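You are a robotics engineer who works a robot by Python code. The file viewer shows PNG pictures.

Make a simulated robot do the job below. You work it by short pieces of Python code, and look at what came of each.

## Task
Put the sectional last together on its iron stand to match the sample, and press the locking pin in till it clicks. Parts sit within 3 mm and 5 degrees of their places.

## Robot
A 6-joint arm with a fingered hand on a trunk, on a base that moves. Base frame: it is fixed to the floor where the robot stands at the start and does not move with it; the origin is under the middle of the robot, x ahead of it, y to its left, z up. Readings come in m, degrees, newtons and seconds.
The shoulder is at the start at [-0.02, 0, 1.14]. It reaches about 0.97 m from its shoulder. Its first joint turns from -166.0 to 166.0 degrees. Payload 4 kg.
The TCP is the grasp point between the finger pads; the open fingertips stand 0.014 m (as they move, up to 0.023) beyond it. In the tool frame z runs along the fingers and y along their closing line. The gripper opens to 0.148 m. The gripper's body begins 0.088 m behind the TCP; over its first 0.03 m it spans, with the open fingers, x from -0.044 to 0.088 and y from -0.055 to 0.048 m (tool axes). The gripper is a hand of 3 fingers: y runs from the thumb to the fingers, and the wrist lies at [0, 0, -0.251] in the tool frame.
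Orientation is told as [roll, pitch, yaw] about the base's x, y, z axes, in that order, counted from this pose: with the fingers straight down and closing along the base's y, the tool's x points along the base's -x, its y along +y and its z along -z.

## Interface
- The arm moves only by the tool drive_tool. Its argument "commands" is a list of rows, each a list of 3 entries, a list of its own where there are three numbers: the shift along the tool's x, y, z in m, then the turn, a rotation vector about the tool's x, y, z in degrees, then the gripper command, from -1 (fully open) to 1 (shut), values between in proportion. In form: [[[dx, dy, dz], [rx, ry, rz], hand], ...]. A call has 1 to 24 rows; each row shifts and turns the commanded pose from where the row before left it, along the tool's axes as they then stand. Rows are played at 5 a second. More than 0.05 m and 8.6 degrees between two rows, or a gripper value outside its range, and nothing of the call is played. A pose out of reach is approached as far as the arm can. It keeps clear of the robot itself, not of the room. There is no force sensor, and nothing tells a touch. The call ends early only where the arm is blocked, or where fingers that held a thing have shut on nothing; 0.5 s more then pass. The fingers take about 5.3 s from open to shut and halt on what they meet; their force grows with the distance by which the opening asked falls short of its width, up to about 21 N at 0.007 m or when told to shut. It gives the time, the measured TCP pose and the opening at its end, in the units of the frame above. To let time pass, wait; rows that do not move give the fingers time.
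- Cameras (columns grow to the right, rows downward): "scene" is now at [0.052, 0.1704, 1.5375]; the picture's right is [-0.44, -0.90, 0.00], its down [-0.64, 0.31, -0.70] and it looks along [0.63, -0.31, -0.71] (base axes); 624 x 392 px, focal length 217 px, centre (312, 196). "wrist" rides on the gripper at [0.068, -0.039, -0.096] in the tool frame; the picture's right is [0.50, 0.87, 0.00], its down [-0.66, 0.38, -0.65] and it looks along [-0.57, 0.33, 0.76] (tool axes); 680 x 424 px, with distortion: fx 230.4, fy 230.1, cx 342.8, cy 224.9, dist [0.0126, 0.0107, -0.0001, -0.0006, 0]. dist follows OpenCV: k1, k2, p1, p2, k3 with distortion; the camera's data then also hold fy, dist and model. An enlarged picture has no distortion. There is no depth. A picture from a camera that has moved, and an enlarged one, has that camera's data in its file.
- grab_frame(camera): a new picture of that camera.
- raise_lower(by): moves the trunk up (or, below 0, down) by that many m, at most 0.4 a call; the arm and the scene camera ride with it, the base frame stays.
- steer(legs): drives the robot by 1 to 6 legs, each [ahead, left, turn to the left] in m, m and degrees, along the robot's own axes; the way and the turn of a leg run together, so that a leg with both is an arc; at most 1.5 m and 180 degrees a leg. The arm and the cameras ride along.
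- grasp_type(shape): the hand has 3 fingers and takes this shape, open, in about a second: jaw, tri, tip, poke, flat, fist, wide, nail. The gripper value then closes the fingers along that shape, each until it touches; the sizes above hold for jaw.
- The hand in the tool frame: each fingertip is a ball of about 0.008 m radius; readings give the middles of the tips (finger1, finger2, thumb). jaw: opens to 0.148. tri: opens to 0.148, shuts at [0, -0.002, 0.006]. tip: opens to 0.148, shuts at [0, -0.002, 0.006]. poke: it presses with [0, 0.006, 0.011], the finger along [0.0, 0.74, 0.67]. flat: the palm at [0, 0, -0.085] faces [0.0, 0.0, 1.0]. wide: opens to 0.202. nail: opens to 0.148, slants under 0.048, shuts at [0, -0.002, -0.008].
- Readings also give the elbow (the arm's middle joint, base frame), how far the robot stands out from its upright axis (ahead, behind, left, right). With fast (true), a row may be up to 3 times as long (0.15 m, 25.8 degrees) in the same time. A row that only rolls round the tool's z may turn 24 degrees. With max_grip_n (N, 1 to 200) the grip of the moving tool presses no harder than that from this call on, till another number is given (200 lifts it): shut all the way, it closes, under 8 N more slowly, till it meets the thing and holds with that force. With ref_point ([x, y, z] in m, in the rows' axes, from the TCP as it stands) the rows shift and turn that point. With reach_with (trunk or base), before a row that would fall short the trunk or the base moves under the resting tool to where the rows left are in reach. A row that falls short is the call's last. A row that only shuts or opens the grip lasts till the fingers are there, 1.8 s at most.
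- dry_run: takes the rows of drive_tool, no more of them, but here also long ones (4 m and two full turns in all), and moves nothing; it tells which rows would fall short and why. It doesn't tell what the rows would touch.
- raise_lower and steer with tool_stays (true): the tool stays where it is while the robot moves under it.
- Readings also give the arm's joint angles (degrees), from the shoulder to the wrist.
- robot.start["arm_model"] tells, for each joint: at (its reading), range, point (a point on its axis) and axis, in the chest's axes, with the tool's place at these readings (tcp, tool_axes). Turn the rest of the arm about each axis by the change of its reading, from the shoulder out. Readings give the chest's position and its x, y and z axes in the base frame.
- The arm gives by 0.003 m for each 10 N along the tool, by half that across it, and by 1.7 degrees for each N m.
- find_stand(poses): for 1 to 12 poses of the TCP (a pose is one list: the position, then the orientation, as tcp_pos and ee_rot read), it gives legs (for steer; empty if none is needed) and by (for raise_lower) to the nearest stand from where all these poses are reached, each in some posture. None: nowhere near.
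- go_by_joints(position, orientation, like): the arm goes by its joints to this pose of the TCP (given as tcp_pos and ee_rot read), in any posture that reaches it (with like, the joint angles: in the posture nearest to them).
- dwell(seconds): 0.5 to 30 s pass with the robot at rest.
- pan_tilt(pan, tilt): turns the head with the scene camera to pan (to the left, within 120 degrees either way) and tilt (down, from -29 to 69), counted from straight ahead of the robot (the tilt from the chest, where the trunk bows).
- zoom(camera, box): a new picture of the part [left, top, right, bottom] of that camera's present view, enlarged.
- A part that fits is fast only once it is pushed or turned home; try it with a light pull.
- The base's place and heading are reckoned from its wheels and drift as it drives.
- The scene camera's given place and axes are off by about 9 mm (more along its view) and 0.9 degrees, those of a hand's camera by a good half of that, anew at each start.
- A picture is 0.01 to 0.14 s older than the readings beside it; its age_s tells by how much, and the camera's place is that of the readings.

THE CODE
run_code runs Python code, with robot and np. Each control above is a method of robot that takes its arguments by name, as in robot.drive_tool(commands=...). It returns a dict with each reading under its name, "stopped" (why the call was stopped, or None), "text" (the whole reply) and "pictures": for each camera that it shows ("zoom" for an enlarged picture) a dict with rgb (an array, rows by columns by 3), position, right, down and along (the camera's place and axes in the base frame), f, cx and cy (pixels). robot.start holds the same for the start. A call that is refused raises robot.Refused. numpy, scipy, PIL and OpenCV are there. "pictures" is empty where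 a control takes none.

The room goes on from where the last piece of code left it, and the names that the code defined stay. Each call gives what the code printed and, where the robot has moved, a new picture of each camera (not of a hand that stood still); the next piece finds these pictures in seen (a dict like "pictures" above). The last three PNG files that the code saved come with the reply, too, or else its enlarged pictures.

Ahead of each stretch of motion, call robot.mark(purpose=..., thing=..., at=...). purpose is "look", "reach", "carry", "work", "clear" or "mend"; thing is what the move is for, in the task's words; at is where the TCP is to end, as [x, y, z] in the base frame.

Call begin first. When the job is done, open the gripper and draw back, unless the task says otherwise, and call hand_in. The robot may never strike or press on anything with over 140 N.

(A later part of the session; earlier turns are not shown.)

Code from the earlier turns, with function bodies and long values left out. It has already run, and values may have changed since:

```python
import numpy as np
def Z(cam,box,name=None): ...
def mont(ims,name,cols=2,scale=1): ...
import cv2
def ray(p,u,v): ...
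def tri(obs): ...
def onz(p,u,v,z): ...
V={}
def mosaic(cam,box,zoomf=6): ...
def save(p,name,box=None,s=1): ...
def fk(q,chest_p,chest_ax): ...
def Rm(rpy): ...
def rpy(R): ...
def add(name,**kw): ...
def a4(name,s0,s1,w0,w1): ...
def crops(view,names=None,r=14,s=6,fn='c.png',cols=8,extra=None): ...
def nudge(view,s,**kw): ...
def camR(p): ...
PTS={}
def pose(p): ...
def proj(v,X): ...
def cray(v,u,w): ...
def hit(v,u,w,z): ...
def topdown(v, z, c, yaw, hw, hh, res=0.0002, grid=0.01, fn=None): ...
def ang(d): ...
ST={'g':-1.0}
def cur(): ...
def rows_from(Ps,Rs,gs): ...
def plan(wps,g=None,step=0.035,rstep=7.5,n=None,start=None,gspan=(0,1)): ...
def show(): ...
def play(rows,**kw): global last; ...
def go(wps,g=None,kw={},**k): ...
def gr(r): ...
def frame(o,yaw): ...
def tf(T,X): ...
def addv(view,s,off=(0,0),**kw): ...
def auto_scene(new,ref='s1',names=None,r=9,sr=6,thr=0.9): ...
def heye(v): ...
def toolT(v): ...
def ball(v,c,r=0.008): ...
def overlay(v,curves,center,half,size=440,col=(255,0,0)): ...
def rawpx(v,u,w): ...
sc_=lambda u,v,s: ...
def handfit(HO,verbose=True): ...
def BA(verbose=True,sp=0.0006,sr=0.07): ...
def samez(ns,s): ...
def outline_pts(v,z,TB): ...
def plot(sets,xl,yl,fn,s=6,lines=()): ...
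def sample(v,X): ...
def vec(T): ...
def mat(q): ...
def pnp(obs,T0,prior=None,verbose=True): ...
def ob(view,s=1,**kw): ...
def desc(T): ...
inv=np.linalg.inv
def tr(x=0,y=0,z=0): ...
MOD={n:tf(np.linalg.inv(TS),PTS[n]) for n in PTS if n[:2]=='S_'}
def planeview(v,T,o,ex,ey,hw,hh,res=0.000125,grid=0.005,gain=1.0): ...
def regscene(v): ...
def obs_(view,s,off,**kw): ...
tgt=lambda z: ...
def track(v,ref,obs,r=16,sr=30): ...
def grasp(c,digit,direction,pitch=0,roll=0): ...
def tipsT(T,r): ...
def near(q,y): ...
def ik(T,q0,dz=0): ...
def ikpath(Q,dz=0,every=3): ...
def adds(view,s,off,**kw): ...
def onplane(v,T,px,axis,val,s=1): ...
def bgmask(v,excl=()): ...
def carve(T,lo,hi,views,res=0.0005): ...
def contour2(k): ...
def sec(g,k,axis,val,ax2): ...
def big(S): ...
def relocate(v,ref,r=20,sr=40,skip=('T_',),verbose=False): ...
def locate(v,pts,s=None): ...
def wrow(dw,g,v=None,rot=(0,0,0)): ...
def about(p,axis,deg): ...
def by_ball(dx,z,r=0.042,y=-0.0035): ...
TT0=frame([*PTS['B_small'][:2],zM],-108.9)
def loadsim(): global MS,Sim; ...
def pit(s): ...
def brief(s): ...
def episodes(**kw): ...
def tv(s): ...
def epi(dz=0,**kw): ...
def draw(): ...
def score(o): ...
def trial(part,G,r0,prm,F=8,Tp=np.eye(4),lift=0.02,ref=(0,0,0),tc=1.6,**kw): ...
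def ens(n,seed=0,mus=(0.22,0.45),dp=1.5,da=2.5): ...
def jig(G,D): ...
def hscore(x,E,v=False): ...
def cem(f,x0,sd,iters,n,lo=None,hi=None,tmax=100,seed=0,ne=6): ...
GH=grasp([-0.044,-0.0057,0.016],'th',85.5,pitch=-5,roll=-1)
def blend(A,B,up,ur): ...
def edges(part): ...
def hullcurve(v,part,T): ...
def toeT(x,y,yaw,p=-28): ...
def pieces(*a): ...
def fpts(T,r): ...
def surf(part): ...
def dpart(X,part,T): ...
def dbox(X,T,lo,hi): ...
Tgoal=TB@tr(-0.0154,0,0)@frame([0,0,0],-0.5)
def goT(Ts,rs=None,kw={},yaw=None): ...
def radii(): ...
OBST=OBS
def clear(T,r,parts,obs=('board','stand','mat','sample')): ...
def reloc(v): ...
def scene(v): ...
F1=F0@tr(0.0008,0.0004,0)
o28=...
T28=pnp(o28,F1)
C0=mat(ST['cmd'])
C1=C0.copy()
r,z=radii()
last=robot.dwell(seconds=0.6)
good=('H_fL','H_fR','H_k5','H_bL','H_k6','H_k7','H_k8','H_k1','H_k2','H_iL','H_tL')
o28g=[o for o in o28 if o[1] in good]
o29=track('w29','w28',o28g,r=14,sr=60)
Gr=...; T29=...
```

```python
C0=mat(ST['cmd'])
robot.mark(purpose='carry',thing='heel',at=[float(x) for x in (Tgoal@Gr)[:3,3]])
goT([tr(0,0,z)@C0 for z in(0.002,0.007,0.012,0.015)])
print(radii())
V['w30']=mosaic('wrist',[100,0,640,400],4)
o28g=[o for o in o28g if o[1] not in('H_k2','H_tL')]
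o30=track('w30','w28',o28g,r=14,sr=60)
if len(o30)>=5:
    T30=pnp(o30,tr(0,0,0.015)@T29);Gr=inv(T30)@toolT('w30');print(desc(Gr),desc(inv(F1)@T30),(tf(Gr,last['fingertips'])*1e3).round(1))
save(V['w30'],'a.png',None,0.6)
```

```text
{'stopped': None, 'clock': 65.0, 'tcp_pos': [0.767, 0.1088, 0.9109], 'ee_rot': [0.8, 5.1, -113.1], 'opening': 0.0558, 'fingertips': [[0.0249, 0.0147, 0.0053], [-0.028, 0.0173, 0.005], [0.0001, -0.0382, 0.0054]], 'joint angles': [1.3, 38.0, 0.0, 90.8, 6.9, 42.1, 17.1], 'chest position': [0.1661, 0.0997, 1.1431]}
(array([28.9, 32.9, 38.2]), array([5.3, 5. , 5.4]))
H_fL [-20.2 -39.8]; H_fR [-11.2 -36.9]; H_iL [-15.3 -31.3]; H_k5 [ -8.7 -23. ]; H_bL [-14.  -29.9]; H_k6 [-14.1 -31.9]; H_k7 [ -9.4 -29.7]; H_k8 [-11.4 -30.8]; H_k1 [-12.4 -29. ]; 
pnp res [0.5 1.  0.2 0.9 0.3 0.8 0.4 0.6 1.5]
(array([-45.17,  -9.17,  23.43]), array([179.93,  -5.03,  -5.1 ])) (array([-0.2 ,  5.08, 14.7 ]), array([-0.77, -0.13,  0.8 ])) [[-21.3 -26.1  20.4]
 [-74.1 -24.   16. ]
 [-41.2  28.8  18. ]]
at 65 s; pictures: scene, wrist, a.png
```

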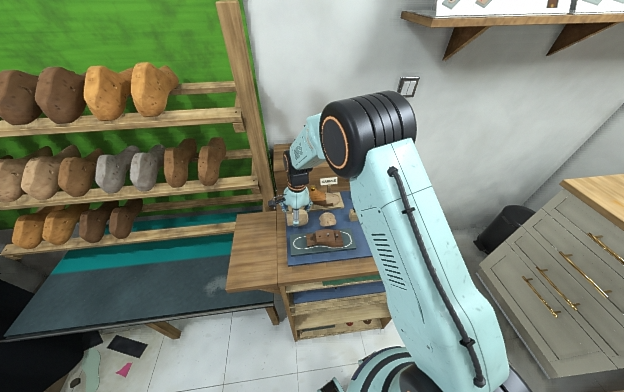

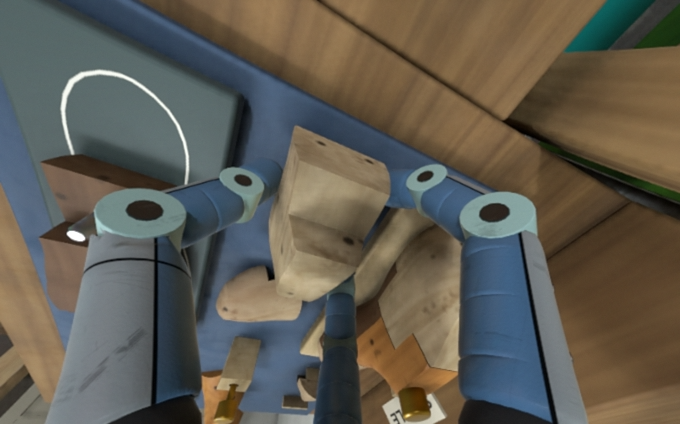

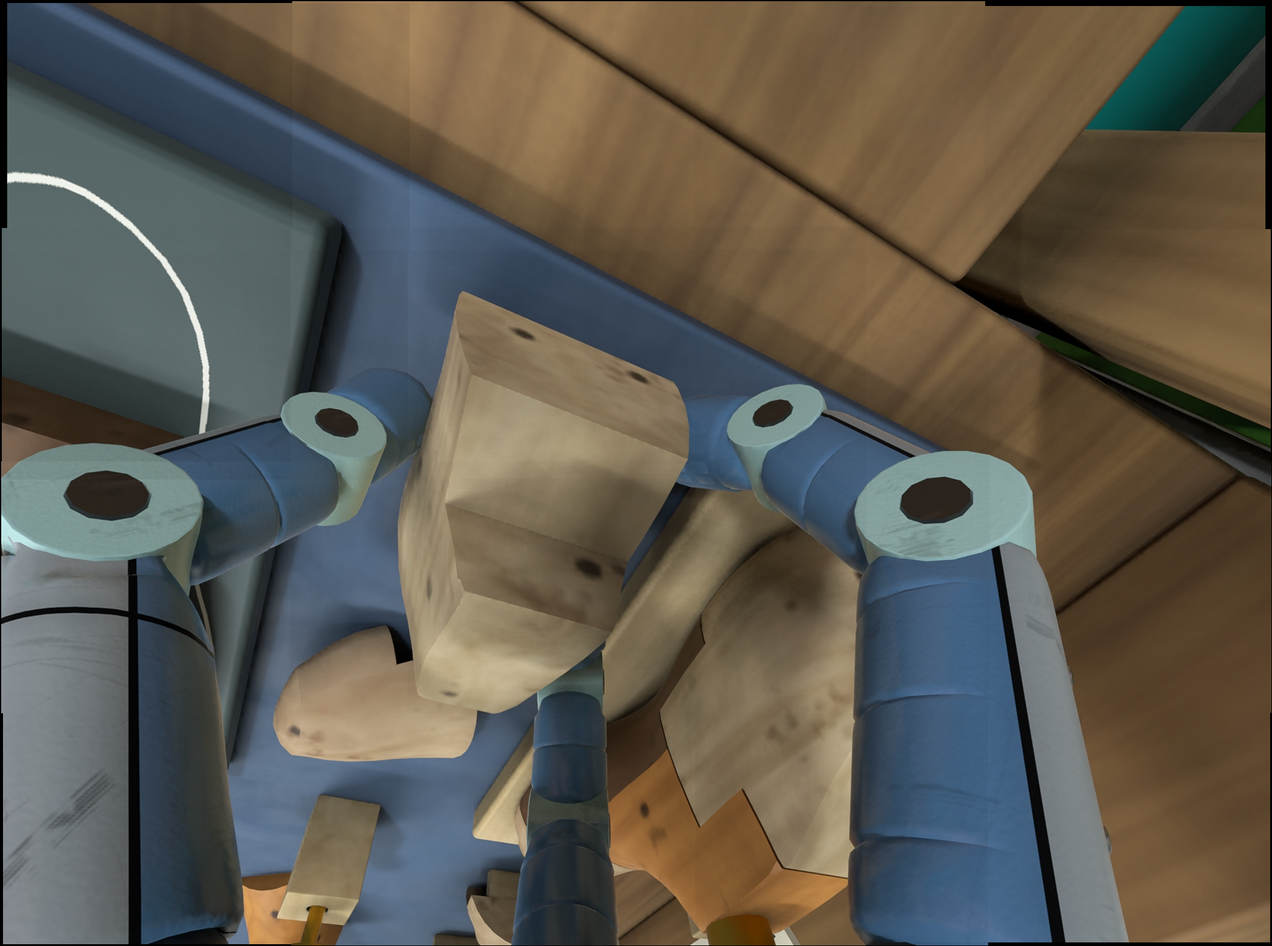

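```python
TgH=Tgoal@tr(-0.0005,-0.0008,0)
q0=ST['cmd'].copy();q1=near(vec(tr(0,0,0.026)@TgH@Gr),66);print(q0,q1)
def mid(u,ur,z): 
    q=q0+(q1-q0)*u;q[3:]=(q0+(q1-q0)*ur)[3:];q[2]=z;return q
wps=[mid(0.08,0.06,q0[2]+0.02),mid(0.45,0.45,q1[2]+0.016),mid(0.92,0.92,q1[2]+0.012),q1]
rows,Q=plan(wps,start=q0,rstep=9,n=22)
for q in Q[::2]:
    T=mat(q);Th_=T@inv(Gr);X=np.concatenate([tf(Th_,p) for p in edges('heel')])
    print((tf(inv(TT0),q[:3])*1e3).round(),round(q[5]),clear(T,[.029,.033,.038],[('sole',Tgoal)]),'| heel: sample %.0f stand %.0f sole %.0f peg %.0f'%(OBST['sample'](X),OBST['stand'](X),dpart(X,'sole',Tgoal),dpart(PTS['A_pH'][None],'heel',Th_)))
print(max(np.linalg.norm(r[1]) for r in rows))
```

```text
[   0.7654    0.1089    0.9105    0.6075    5.0625 -113.3295] [ 0.6492  0.1192  0.9378  0.0695  5.0284 65.4972]
[-89. 104.  37.] -113 sole[102, 86, 41] board 25 stand 22 mat 21 sample 31 | heel: sample 45 stand 31 sole 48 peg 77
[-87.  93.  58.] -100 sole[91, 84, 36] board 42 stand 32 mat 43 sample 34 | heel: sample 52 stand 32 sole 42 peg 67
[-84.  82.  68.] -83 sole[79, 82, 33] board 52 stand 40 mat 52 sample 35 | heel: sample 57 stand 35 sole 37 peg 58
[-81.  72.  75.] -66 sole[69, 80, 36] board 61 stand 46 mat 59 sample 38 | heel: sample 61 stand 39 sole 37 peg 45
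[-79.  62.  79.] -49 sole[60, 76, 33] board 69 stand 50 mat 63 sample 45 | heel: sample 64 stand 42 sole 38 peg 32
[-76.  52.  80.] -32 sole[52, 69, 31] board 78 stand 51 mat 64 sample 57 | heel: sample 69 stand 43 sole 35 peg 26
[-74.  42.  80.] -15 sole[46, 61, 31] board 90 stand 51 mat 64 sample 76 | heel: sample 77 stand 42 sole 30 peg 25
[-71.  31.  80.] 2 sole[41, 54, 30] board 104 stand 49 mat 64 sample 100 | heel: sample 88 stand 42 sole 28 peg 22
[-68.  20.  79.] 19 sole[38, 49, 30] board 112 stand 48 mat 63 sample 108 | heel: sample 101 stand 41 sole 28 peg 20
[-66.   9.  78.] 36 sole[33, 47, 29] board 114 stand 46 mat 62 sample 107 | heel: sample 115 stand 40 sole 26 peg 18
[-63.  -2.  76.] 54 sole[25, 43, 30] board 118 stand 44 mat 60 sample 110 | heel: sample 130 stand 38 sole 24 peg 16
[-61. -10.  64.] 65 sole[13, 32, 21] board 118 stand 33 mat 48 sample 114 | heel: sample 140 stand 27 sole 12 peg 5
8.558608028348276
at 65 s; pictures: none, as the robot has not moved
```

```python
go(wps,start=q0,rstep=9,n=23)
print(radii())
V['w31']=mosaic('wrist',[100,0,640,400],4);scene('s31')
o31=track('w31','w30',o30,r=14,sr=50)
if len(o31)>=5:
    T31=pnp(o31,mat(ST['cmd'])@inv(Gr));Gr=inv(T31)@toolT('w31');print(desc(Gr),desc(inv(TgH)@T31))
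save(V['w31'],'a.png',None,0.6);save(V['s31'],'b.png',(60,200,560,560),2.6)
for n in PTS:
    if n[0]=='A': print(n,(proj('w31',PTS[n])*0.6).round(),(tf(inv(Tgoal),PTS[n])*1e3).round(1))
```

```text
{'stopped': None, 'clock': 70.0, 'tcp_pos': [0.6499, 0.1186, 0.9372], 'ee_rot': [0.2, 5.3, 65.3], 'opening': 0.0567, 'fingertips': [[0.0249, 0.0147, 0.0053], [-0.028, 0.0173, 0.005], [0.0001, -0.0382, 0.0054]], 'joint angles': [-4.7, 24.7, 0.0, 111.4, -7.9, 40.3, -144.1], 'chest position': [0.1661, 0.0997, 1.1431]}
(array([28.9, 32.9, 38.2]), array([5.3, 5. , 5.4]))
['P_top', 'mat_NL', 'box_NR', 'O_cR', 'O_cL', 'O_k', 'Q_b', 'Q_i', 'A_pI', 'A_pT', 'A_knot']
locate s31 11 [0.4 0.4 0.1 0.6 0.3 0.4 0.2 0.6 0.7 0.6 0.6] [-0.1  0.2 -0. ]
H_fR [0.2 3.4]; H_k5 [-1.4  1.3]; H_bL [-0.9  0.4]; H_k6 [-0.9  1. ]; H_k7 [-1.3  1.2]; H_k8 [-0.9  2.8]; H_k1 [-0.7  2.4]; 
pnp res [0.7 0.8 0.4 0.6 0.3 0.6 1.8]
(array([-45.02,  -9.37,  23.35]), array([179.57,  -4.96,  -4.81])) (array([-0.92,  1.32, 27.05]), array([ 0.2 , -0.4 , -0.49]))
A_hole [612. 260.] [-0.1  0.1 27.9]
A_pI [695. 102.] [27.8  0.  38.7]
A_pT [ 789. -146.] [60.6 -0.  25. ]
A_knot [ 927. -139.] [ 73.6 -23.1  14.5]
A_hL [441. 380.] [-44.9  25.3  12.6]
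A_pH [557. 399.] [-28.9   0.1  36. ]
A_mL [480. 266.] [-11.9  24.4  27.6]
at 70 s; pictures: scene, wrist, a.png, b.png
```

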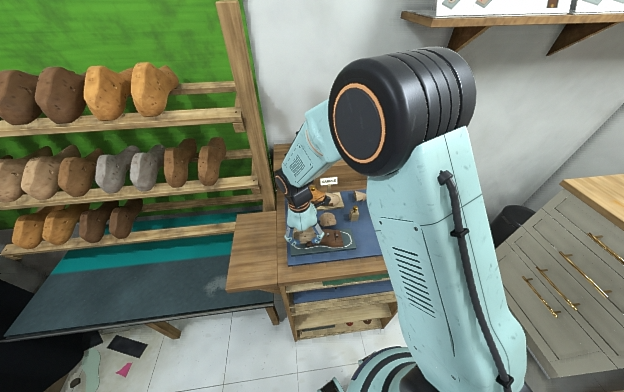

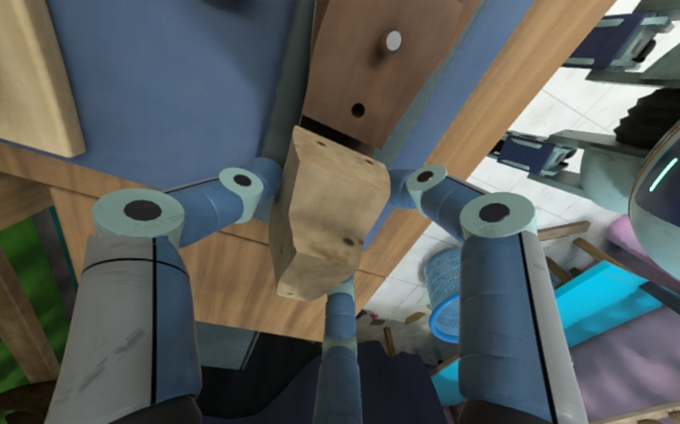

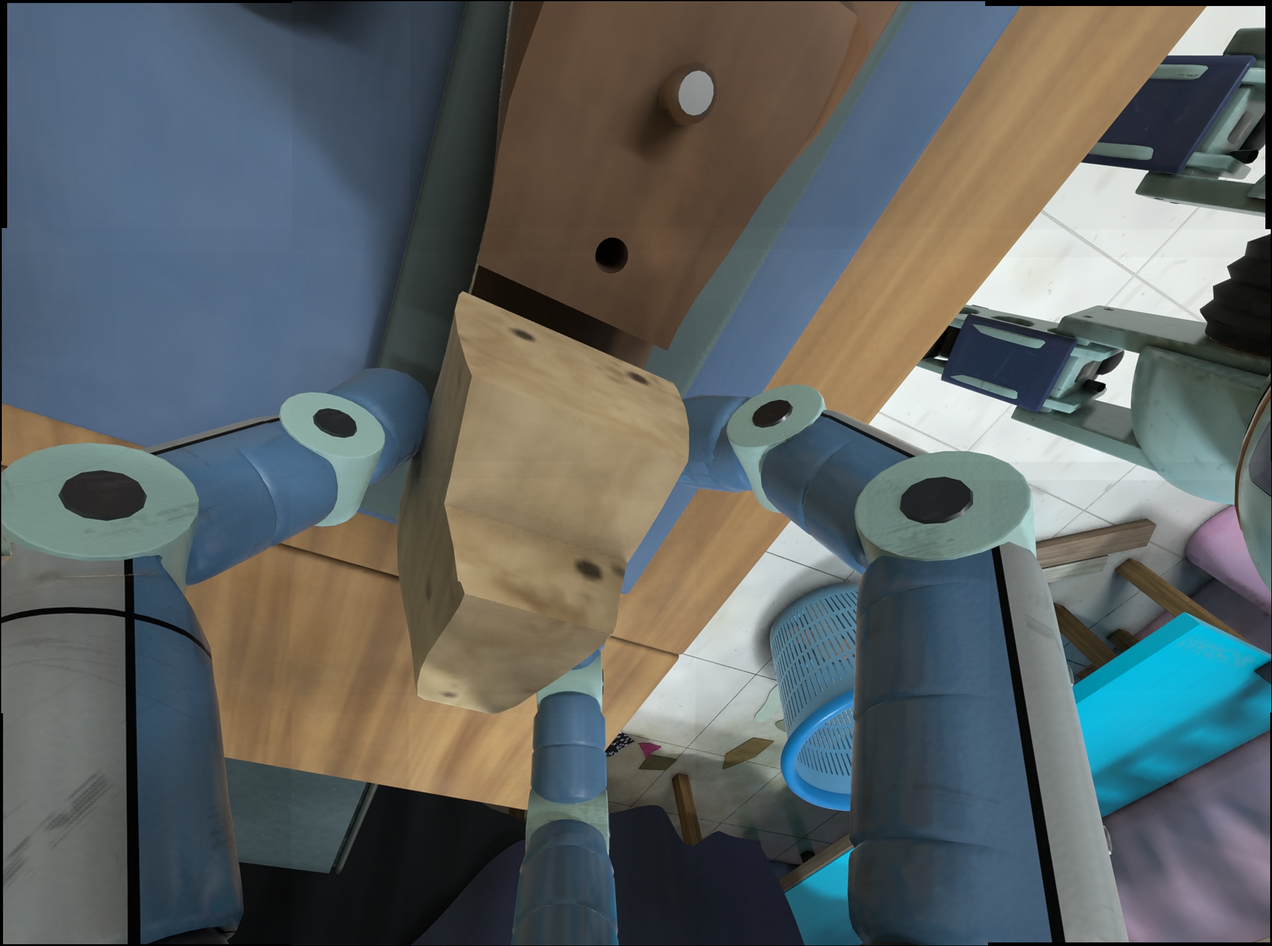

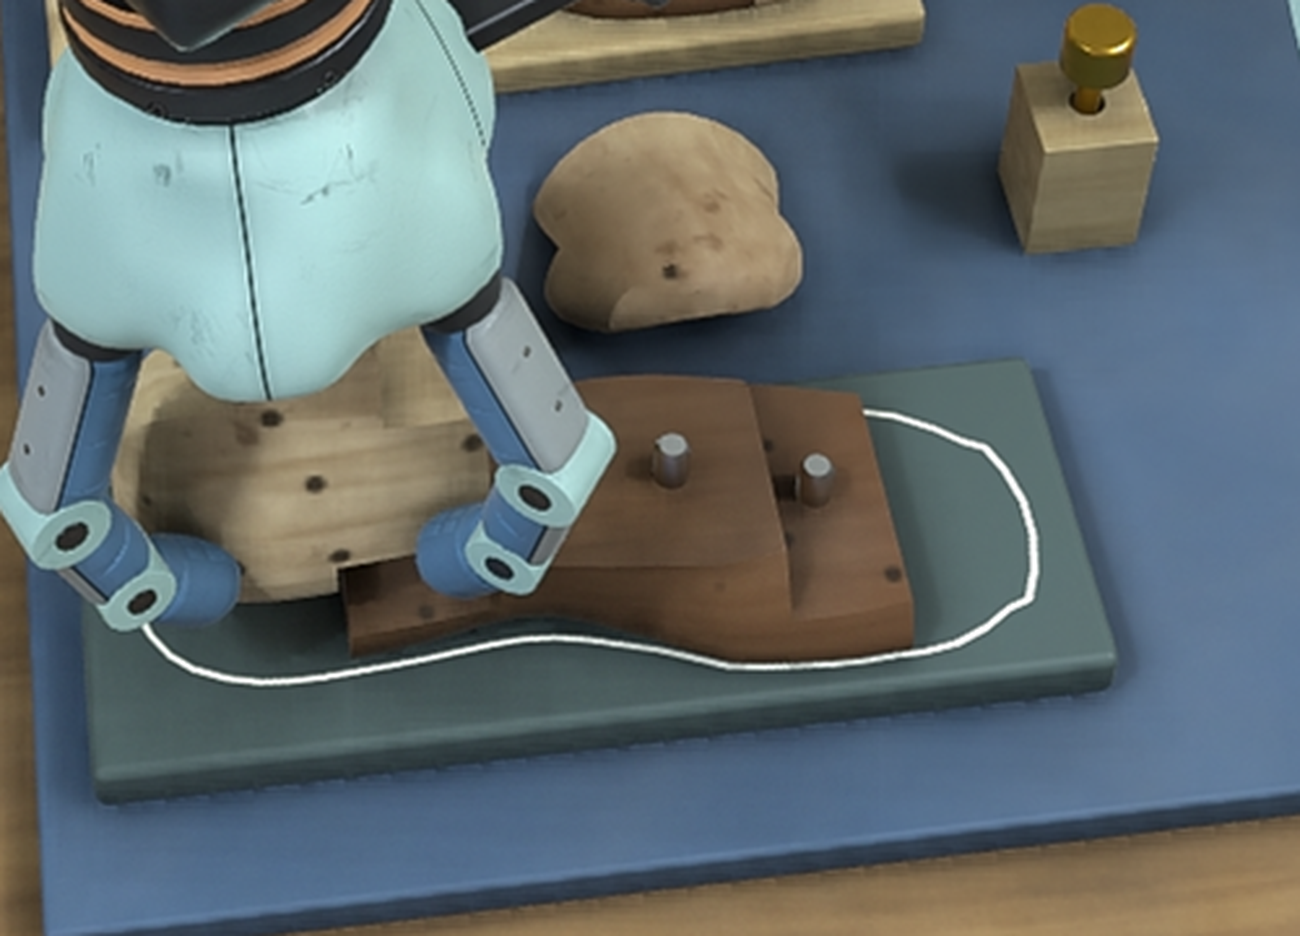

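```python
save(V['w31'],'a.png',(720,80,1280,760),1.8)
```

```text
at 70 s; pictures: a.png
```

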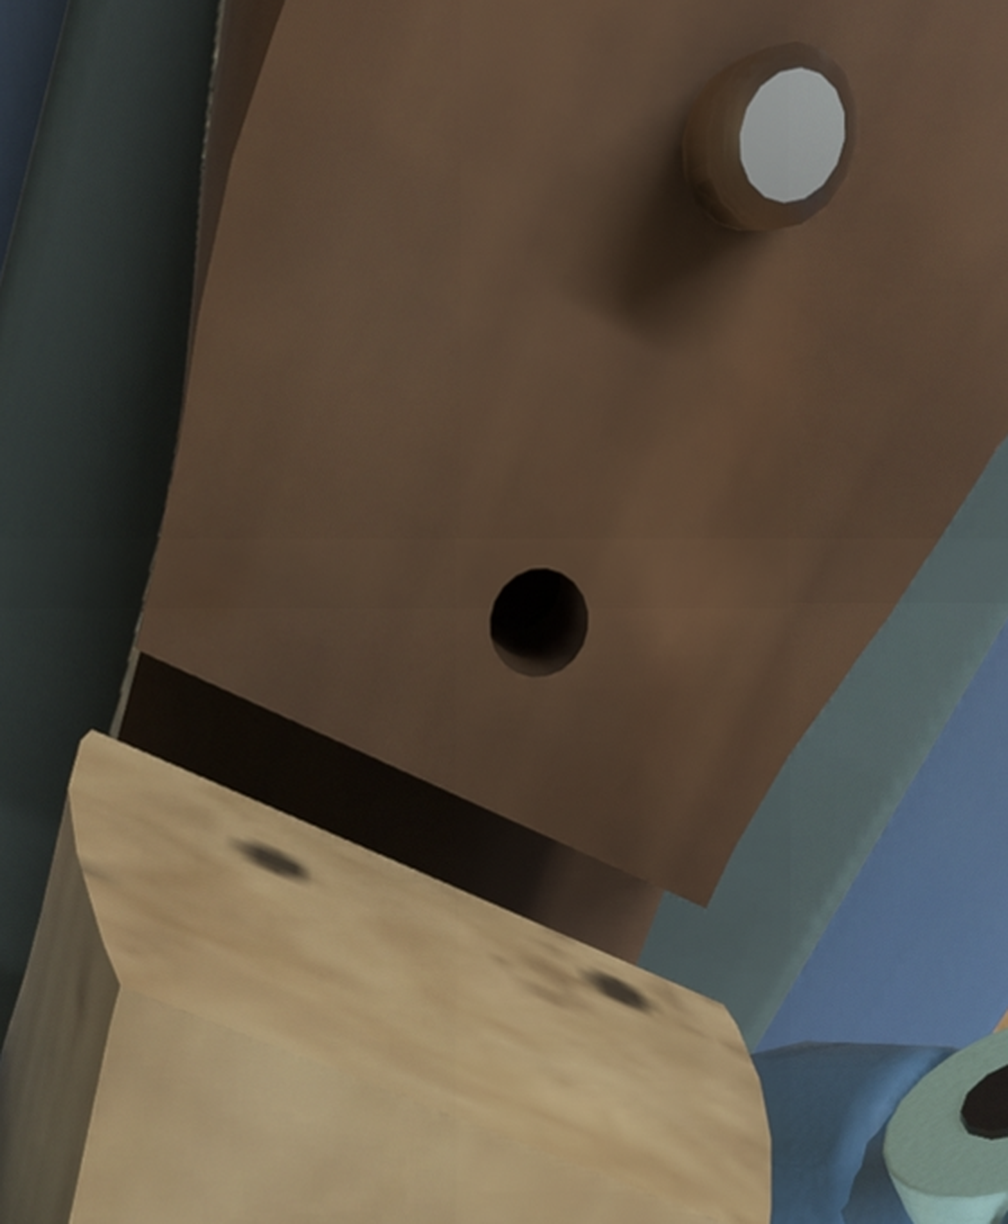

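```python
oa=obs_('w31',1.8,(720,80),A_hole=(539,622),A_pI=(793,136),A_mL=(138,649))
locate('w31',{n:u for _,n,u in oa})
T31=pnp(o31,T31);print(desc(inv(TgH)@T31), tf(inv(TgH)@T31,[-0.0282,0.0008,0.015])*1e3)
px=lambda u,v:np.array(sc_(u,v,1.8))+(720,80)
print('sole corners',onplane('w31',Tgoal,[px(138,649),px(707,908)],2,0.0279)*1e3)
hz=tf(inv(Tgoal)@T31,MOD['H_bL'])[2]
print('heel corners',onplane('w31',Tgoal,[px(92,730),px(724,1005)],2,hz)*1e3)
print('hole',onplane('w31',Tgoal,[px(490,622),px(588,622),px(539,568),px(539,676)],2,0.0279)*1e3)
print('peg',onplane('w31',Tgoal,[px(740,145),px(846,125),px(800,68),px(785,203)],2,0.0387)*1e3)
xf=tf(inv(Tgoal)@T31,MOD['H_bL'])[0]
print('heel outline',onplane('w31',Tgoal,[px(92,730),px(69,790),px(76,858),px(120,985),px(724,1005),px(757,1075),px(771,1145)],0,xf)*1e3)
print(desc(inv(mat(ST['cmd']))@toolT('w31')), vec(toolT('w31')),ST['cmd'])
c=tf(T31,[-0.046,0,0.01]);save(overlay('s31',hullcurve('s31','heel',T31@tr(0.0005,0.0008,0)),c,0.05,900),'a.png')
```

```text
locate w31 3 [1.3 0.7 3.7] [-0.3  0.9 -1.1]
pnp res [0.7 0.8 0.4 0.6 0.3 0.6 1.8]
(array([-1.75,  0.74, 26.01]), array([ 0.17, -0.39, -0.62])) [-30.0435   1.8018  40.8198]
sole corners [[-12.2495  24.2008  27.9   ]
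 [-12.2862 -19.9174  27.9   ]]
heel corners [[-14.9766  24.9983  40.7348]
 [-14.9152 -20.0721  40.7348]]
hole [[-1.2748  3.2098 27.9   ]
 [ 1.3739 -2.8484 27.9   ]
 [ 2.9566  1.6249 27.9   ]
 [-2.9646 -1.3071 27.9   ]]
peg [[26.3228  2.4295 38.7   ]
 [29.3723 -2.3217 38.7   ]
 [30.3621  1.1629 38.7   ]
 [25.1824 -1.0782 38.7   ]]
heel outline [[-15.0214  25.0046  40.5663]
 [-15.0214  24.7334  53.7648]
 [-15.0214  23.0427  63.8729]
 [-15.0214  19.2737  77.5181]
 [-15.0214 -20.2224  40.334 ]
 [-15.0214 -19.9876  52.3661]
 [-15.0214 -18.168   63.8054]]
(array([-1.96, -0.8 ,  0.24]), array([-0.19,  0.31,  0.34])) [ 0.6507  0.1206  0.9374  0.2264  5.3417 65.158 ] [ 0.6492  0.1192  0.9378  0.0695  5.0284 65.4972]
at 70 s; pictures: a.png
```

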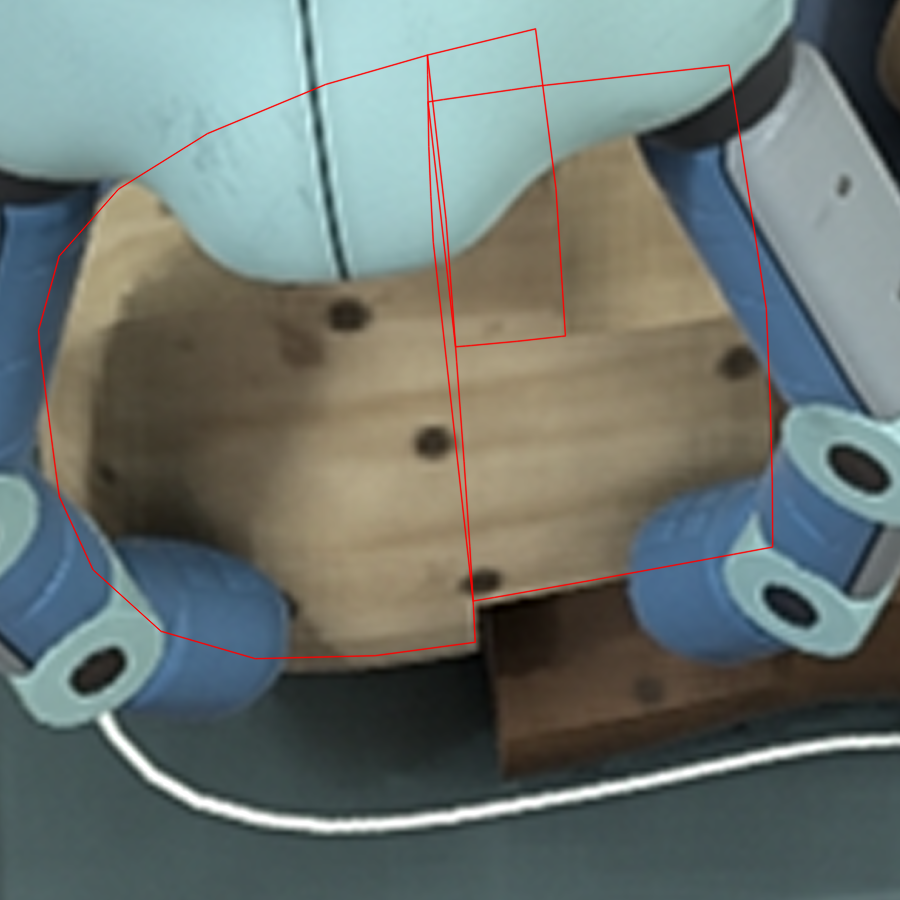

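```python
C0=mat(ST['cmd']);dv=Tgoal[:3,:3]@[0.0018,-0.0005,0]
def sh(T,d): T=T.copy();T[:3,3]+=d;return T
robot.mark(purpose='carry',thing='heel',at=[float(x) for x in C0[:3,3]+dv-[0,0,0.026]])
goT([sh(C0,dv*a-[0,0,z]) for a,z in[(0.8,0.001),(1,0.003),(1,0.006),(1,0.009),(1,0.012),(1,0.015)]])
V['w32']=mosaic('wrist',[100,0,640,400],4)
o32=track('w32','w31',o31,r=14,sr=50)
T32=pnp(o32,T31);G2=inv(T32)@toolT('w32');print(desc(Gr),desc(G2),desc(inv(TgH)@T32))
slip=np.linalg.norm(G2[:3,3]-Gr[:3,3])*1e3;print('slip',slip,radii())
if slip<1.3:
    goT([sh(C0,dv-[0,0,z]) for z in(0.018,0.022,0.025,0.027)])
    V['w33']=mosaic('wrist',[100,0,640,400],4);scene('s33')
    o33=track('w33','w31',o31,r=14,sr=50)
    T33=pnp(o33,T32);G2=inv(T33)@toolT('w33');print(desc(G2),desc(inv(TgH)@T33))
    save(V['w33'],'a.png',None,0.6);save(V['s33'],'b.png',(60,200,560,560),2.6)
else: save(V['w32'],'a.png',None,0.6)
```

```text
{'stopped': None, 'clock': 71.5, 'tcp_pos': [0.6495, 0.1176, 0.923], 'ee_rot': [0.2, 5.4, 65.1], 'opening': 0.0567, 'fingertips': [[0.0249, 0.0147, 0.0053], [-0.028, 0.0173, 0.005], [0.0001, -0.0382, 0.0054]], 'joint angles': [-4.6, 26.4, 0.0, 111.7, -8.2, 38.4, -143.8], 'chest position': [0.1662, 0.0997, 1.1431]}
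H_fR [0.  0.3]; H_k5 [-0.2  0.4]; H_bL [-0.3  0.2]; H_k6 [-0.2  0.1]; H_k7 [-0.3  0.2]; H_k8 [-0.6 -0.1]; H_k1 [-0.1  0.4]; 
pnp res [0.7 0.7 0.4 0.6 0.3 1.  1.9]
(array([-45.02,  -9.37,  23.35]), array([179.57,  -4.96,  -4.81])) (array([-44.98,  -9.4 ,  23.32]), array([179.55,  -5.  ,  -4.79])) (array([ 0.54,  1.43, 12.74]), array([ 0.01, -0.37, -0.55]))
slip 0.04723875339867676 (array([28.9, 32.9, 38.2]), array([5.3, 5. , 5.4]))
{'stopped': None, 'clock': 72.6, 'tcp_pos': [0.6492, 0.1177, 0.9109], 'ee_rot': [0.2, 5.4, 65.1], 'opening': 0.0567, 'fingertips': [[0.0249, 0.0147, 0.0053], [-0.028, 0.0173, 0.005], [0.0001, -0.0382, 0.0054]], 'joint angles': [-4.5, 27.8, 0.0, 111.8, -8.5, 36.8, -143.4], 'chest position': [0.1661, 0.0997, 1.1431]}
['P_top', 'mat_NL', 'box_NR', 'box_NL', 'O_cR', 'O_cL', 'O_k', 'Q_b', 'A_pI', 'A_pT', 'A_knot']
locate s33 11 [0.4 0.3 0.1 0.3 0.5 0.4 0.4 0.2 0.7 0.7 0.2] [-0.1  0.1 -0. ]
H_fR [-0.   0.1]; H_k5 [-0.1  0.2]; H_k6 [-3.7 -1.1]; H_k8 [-0.3  0.3]; H_k1 [-0.2  0.1]; 
pnp res [1.  0.4 0.3 1.  0.7]
(array([-44.9 ,  -9.89,  23.61]), array([178.53,  -5.  ,  -4.51])) (array([-0.18,  1.52, -0.37]), array([ 1.22, -0.39, -0.85]))
at 73 s; pictures: scene, wrist, a.png, b.png
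```

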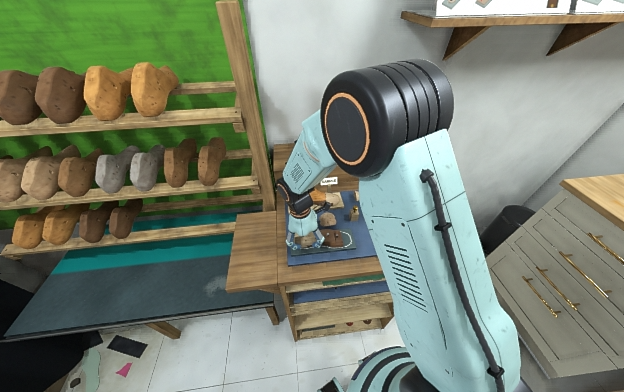

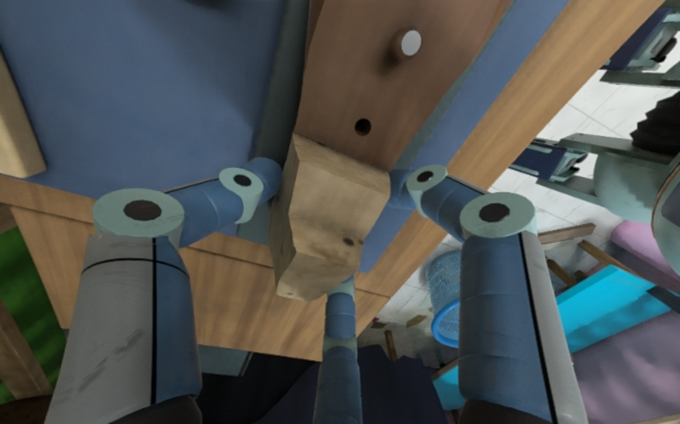

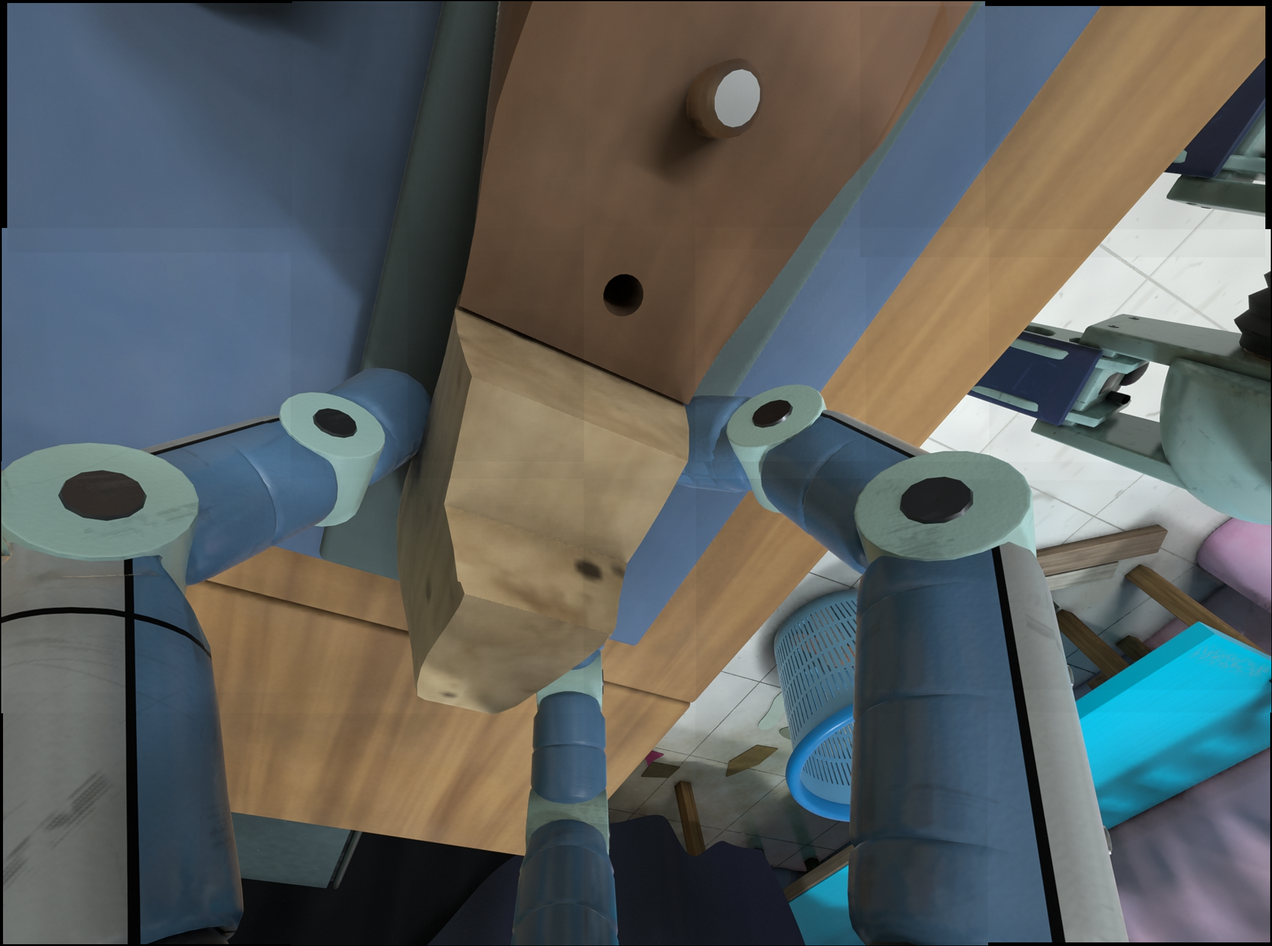

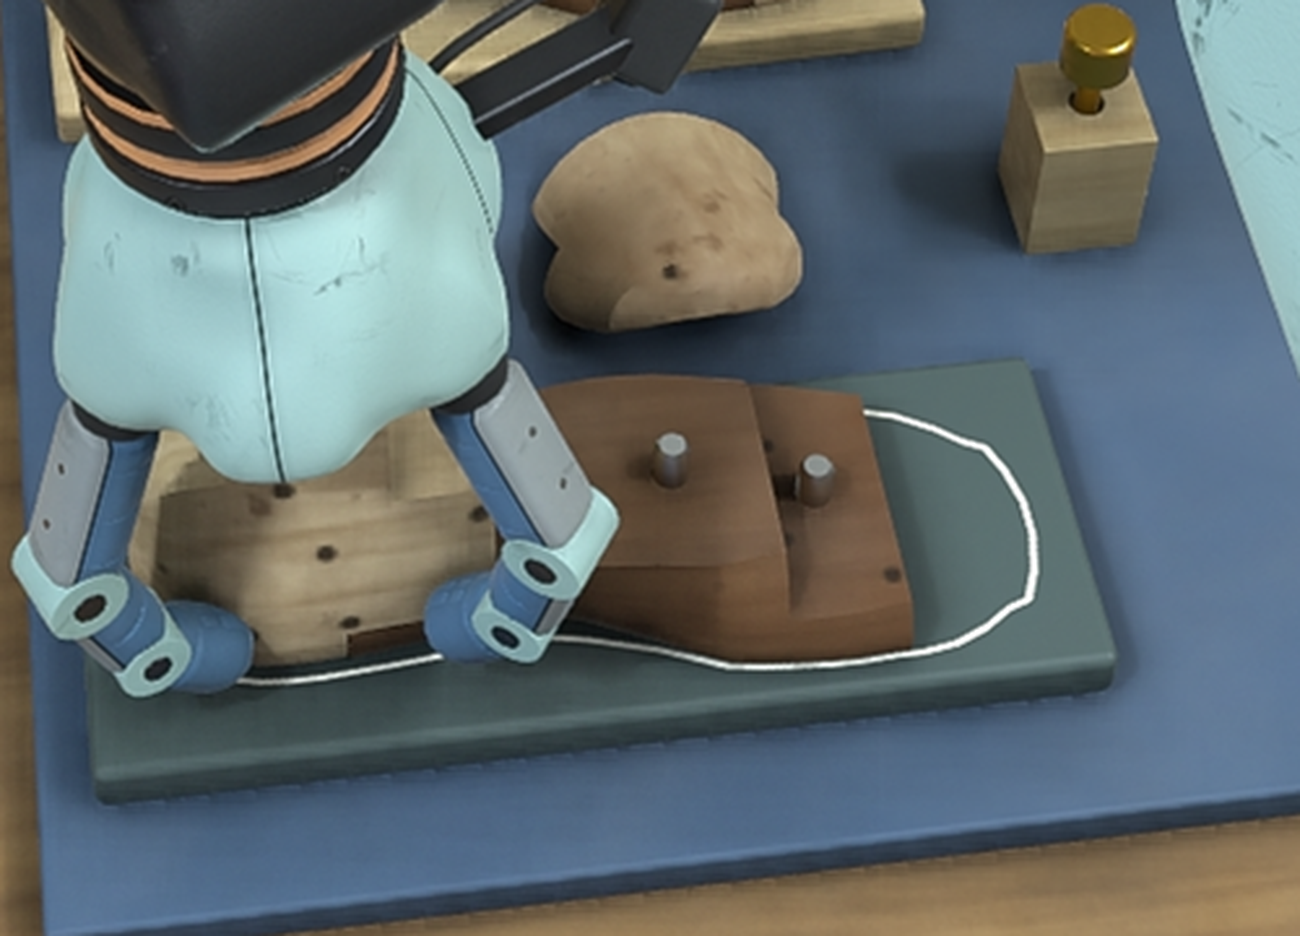

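```python
locate('w33',dict(A_hole=(623,295),A_pI=(737,98),A_mL=(459,306)),0.6)
T33=toolT('w33')@inv(Gr);print(desc(inv(TgH)@T33),tf(inv(TgH)@T33,[[-0.0282,0.0008,0.015],[-0.07,0,0.001]])*1e3)
Tt=toeT(33,83,-83);c=tf(Tt,[0.08,0,0.015])
im=np.concatenate([overlay(v,hullcurve(v,'toe',Tt),c,0.045,560) for v in('s33','w28','w30')],1);save(im,'a.png')
im=np.concatenate([overlay(v,[],c,0.045,560) for v in('s33','w28','w30')],1);save(im,'b.png')
```

```text
locate w33 3 [1.7 0.2 2.6] [-0.1  0.1 -0.3]
(array([-0.17,  0.66, -0.65]), array([ 0.18, -0.36, -0.74])) [[-28.4557   1.7834  14.1766]
 [-70.1722   1.5665  -0.0911]]
at 73 s; pictures: a.png, b.png
```

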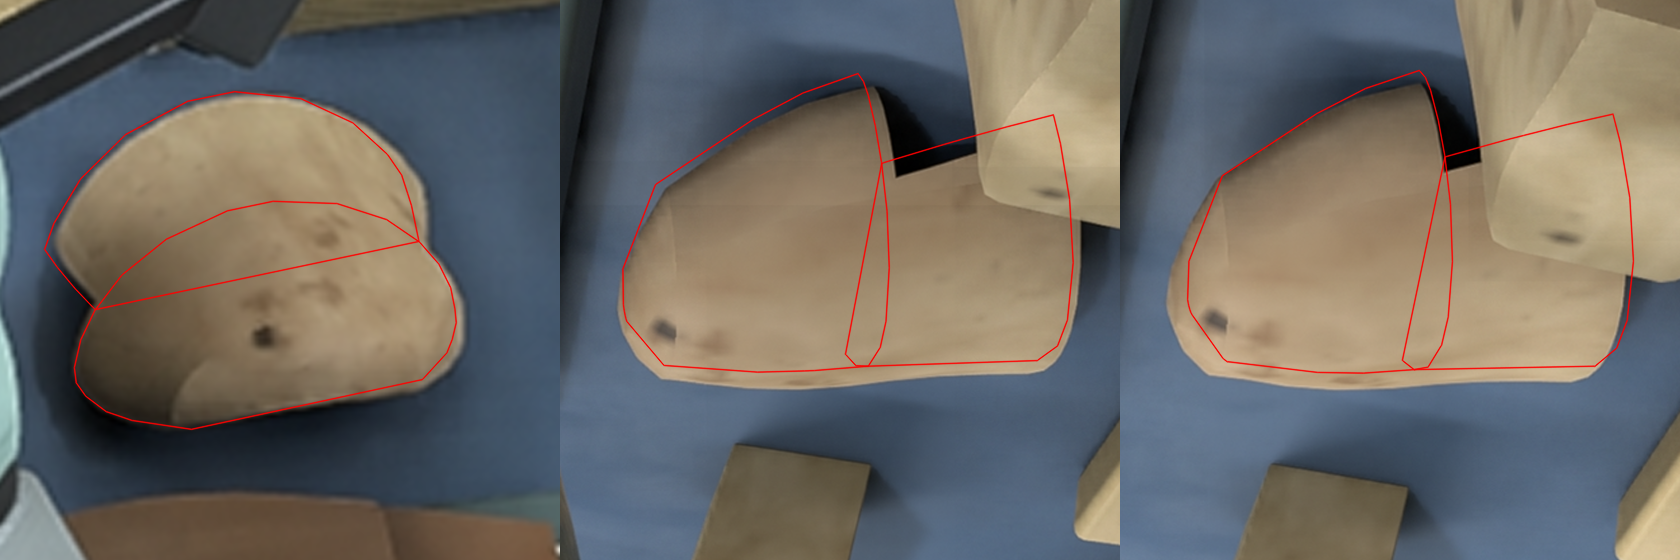

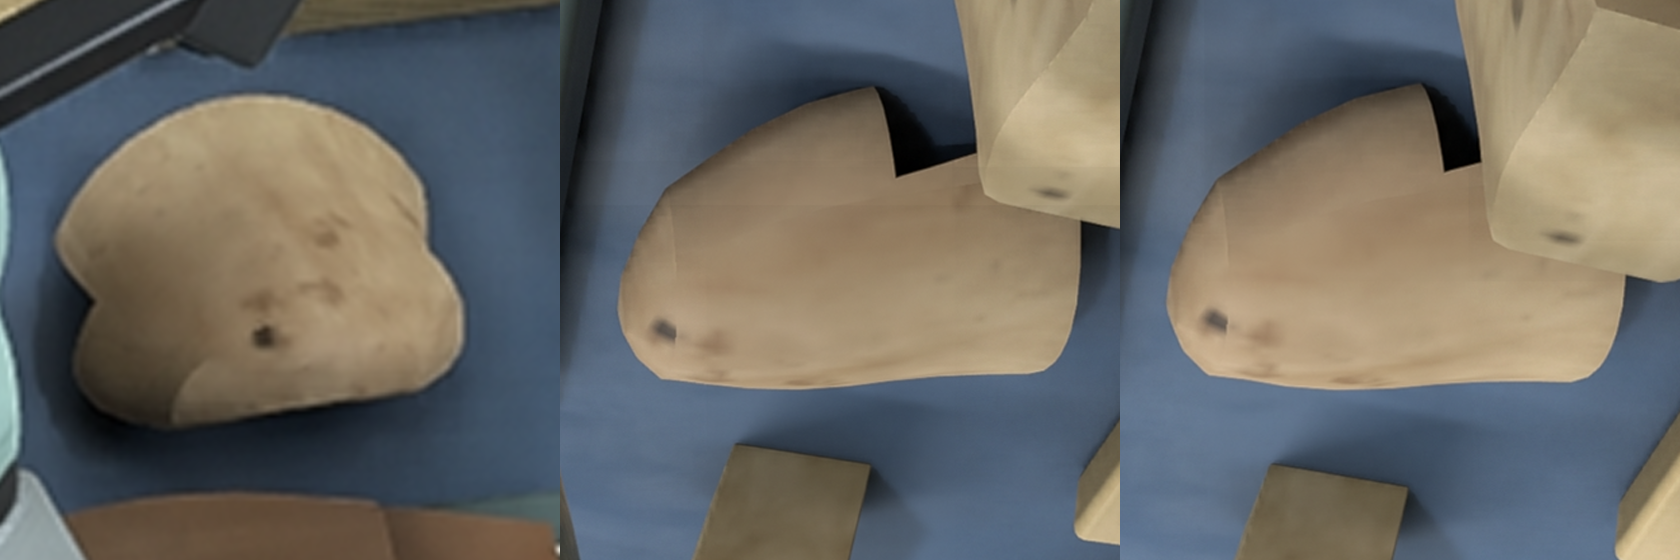

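```python
for k,v in list(globals().items()):
    if isinstance(v,np.ndarray) and v.shape==(4,4) and k[0]=='T':
        X=tf(inv(TT0)@v,[0.0771,0,0.0007])*1e3
        if abs(X[2])<8 and 40<X[1]<140: print(k,X.round(1),desc(inv(TT0)@v)[1])
print(list(V))
c=PTS['T_knot']*0.4+0.3*(PTS['T_bL']+PTS['T_bR']);ims=[]
for v in V:
    try:
        u=proj(v,c);h,w=V[v]['rgb'].shape[:2]
        if not(0<u[0]<w and 0<u[1]<h) or (v[0]=='s' and v not in('s0','s1','s23')): continue
        a=overlay(v,[],c,0.06,260).copy();cv2.putText(a,v,(5,20),0,0.6,(255,255,0),2);ims.append(a)
    except Exception as e: pass
while len(ims)%7: ims.append(ims[0]*0)
save(np.concatenate([np.concatenate(ims[i:i+7],1) for i in range(0,len(ims),7)],0),'a.png')
```

```text
Th [-209.2  110.9    0.7] [  0.     0.   174.52]
Tt [33. 83.  0.] [ -0. -28. -83.]
T13 [ 8.7 87.   0. ] [ -1.82   8.74 -88.44]
T14 [ 9.2 88.2  1.4] [  0.53   0.64 -87.1 ]
T16 [10.4 92.8  2.2] [ -1.82   9.47 -86.89]
T17 [10.4 92.6  2.2] [ -2.18  10.88 -87.  ]
T18 [10.5 79.7  1.5] [  0.02   0.26 -87.27]
Tf [10.7 76.2  1.6] [  0.     0.   -87.27]
T19 [10.3 78.3  2.3] [  0.44 -27.91 -85.81]
T20 [ 9.6 77.6  1.2] [ -2.37 -13.77 -85.92]
T22 [ 9.1 80.1  2.7] [ -0.28   6.86 -83.44]
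T23 [19.8 87.4  4.6] [  9.88 -23.84 -84.13]
T25 [-211.5  103.1   -5.1] [  0.37   2.94 178.7 ]
Tu [-211.3  100.1    1.1] [  -0.57   -0.39 -179.83]
T27 [-211.1  101.     3.3] [  -1.9    -1.65 -179.69]
T28 [-211.   100.3    1.8] [  -0.32    0.05 -179.78]
T29 [-210.9   95.5    0.9] [  -0.56   -0.03 -178.66]
['s0', 'w0', 's1', 'w1', 's1h', 'w2', 's2', 'w3', 'w3b', 'w4', 'w5', 's5', 'w6', 'w7', 'w8', 's8', 'w9', 'w10', 's10', 'w11', 's11', 'w12', 'w13', 's13', 'w14', 'w15', 'w16', 'w17', 'w18', 's18', 'w19', 's19', 'w20', 's20', 'w21', 's21', 'w22', 's22', 'w22b', 'w23', 's23', 'w24', 'w25', 's25', 'w26', 's26', 'w26b', 'w27', 's27', 'w28', 's28', 'w29', 'w30', 'w31', 's31', 'w32', 'w33', 's33']
at 73 s; pictures: a.png
```

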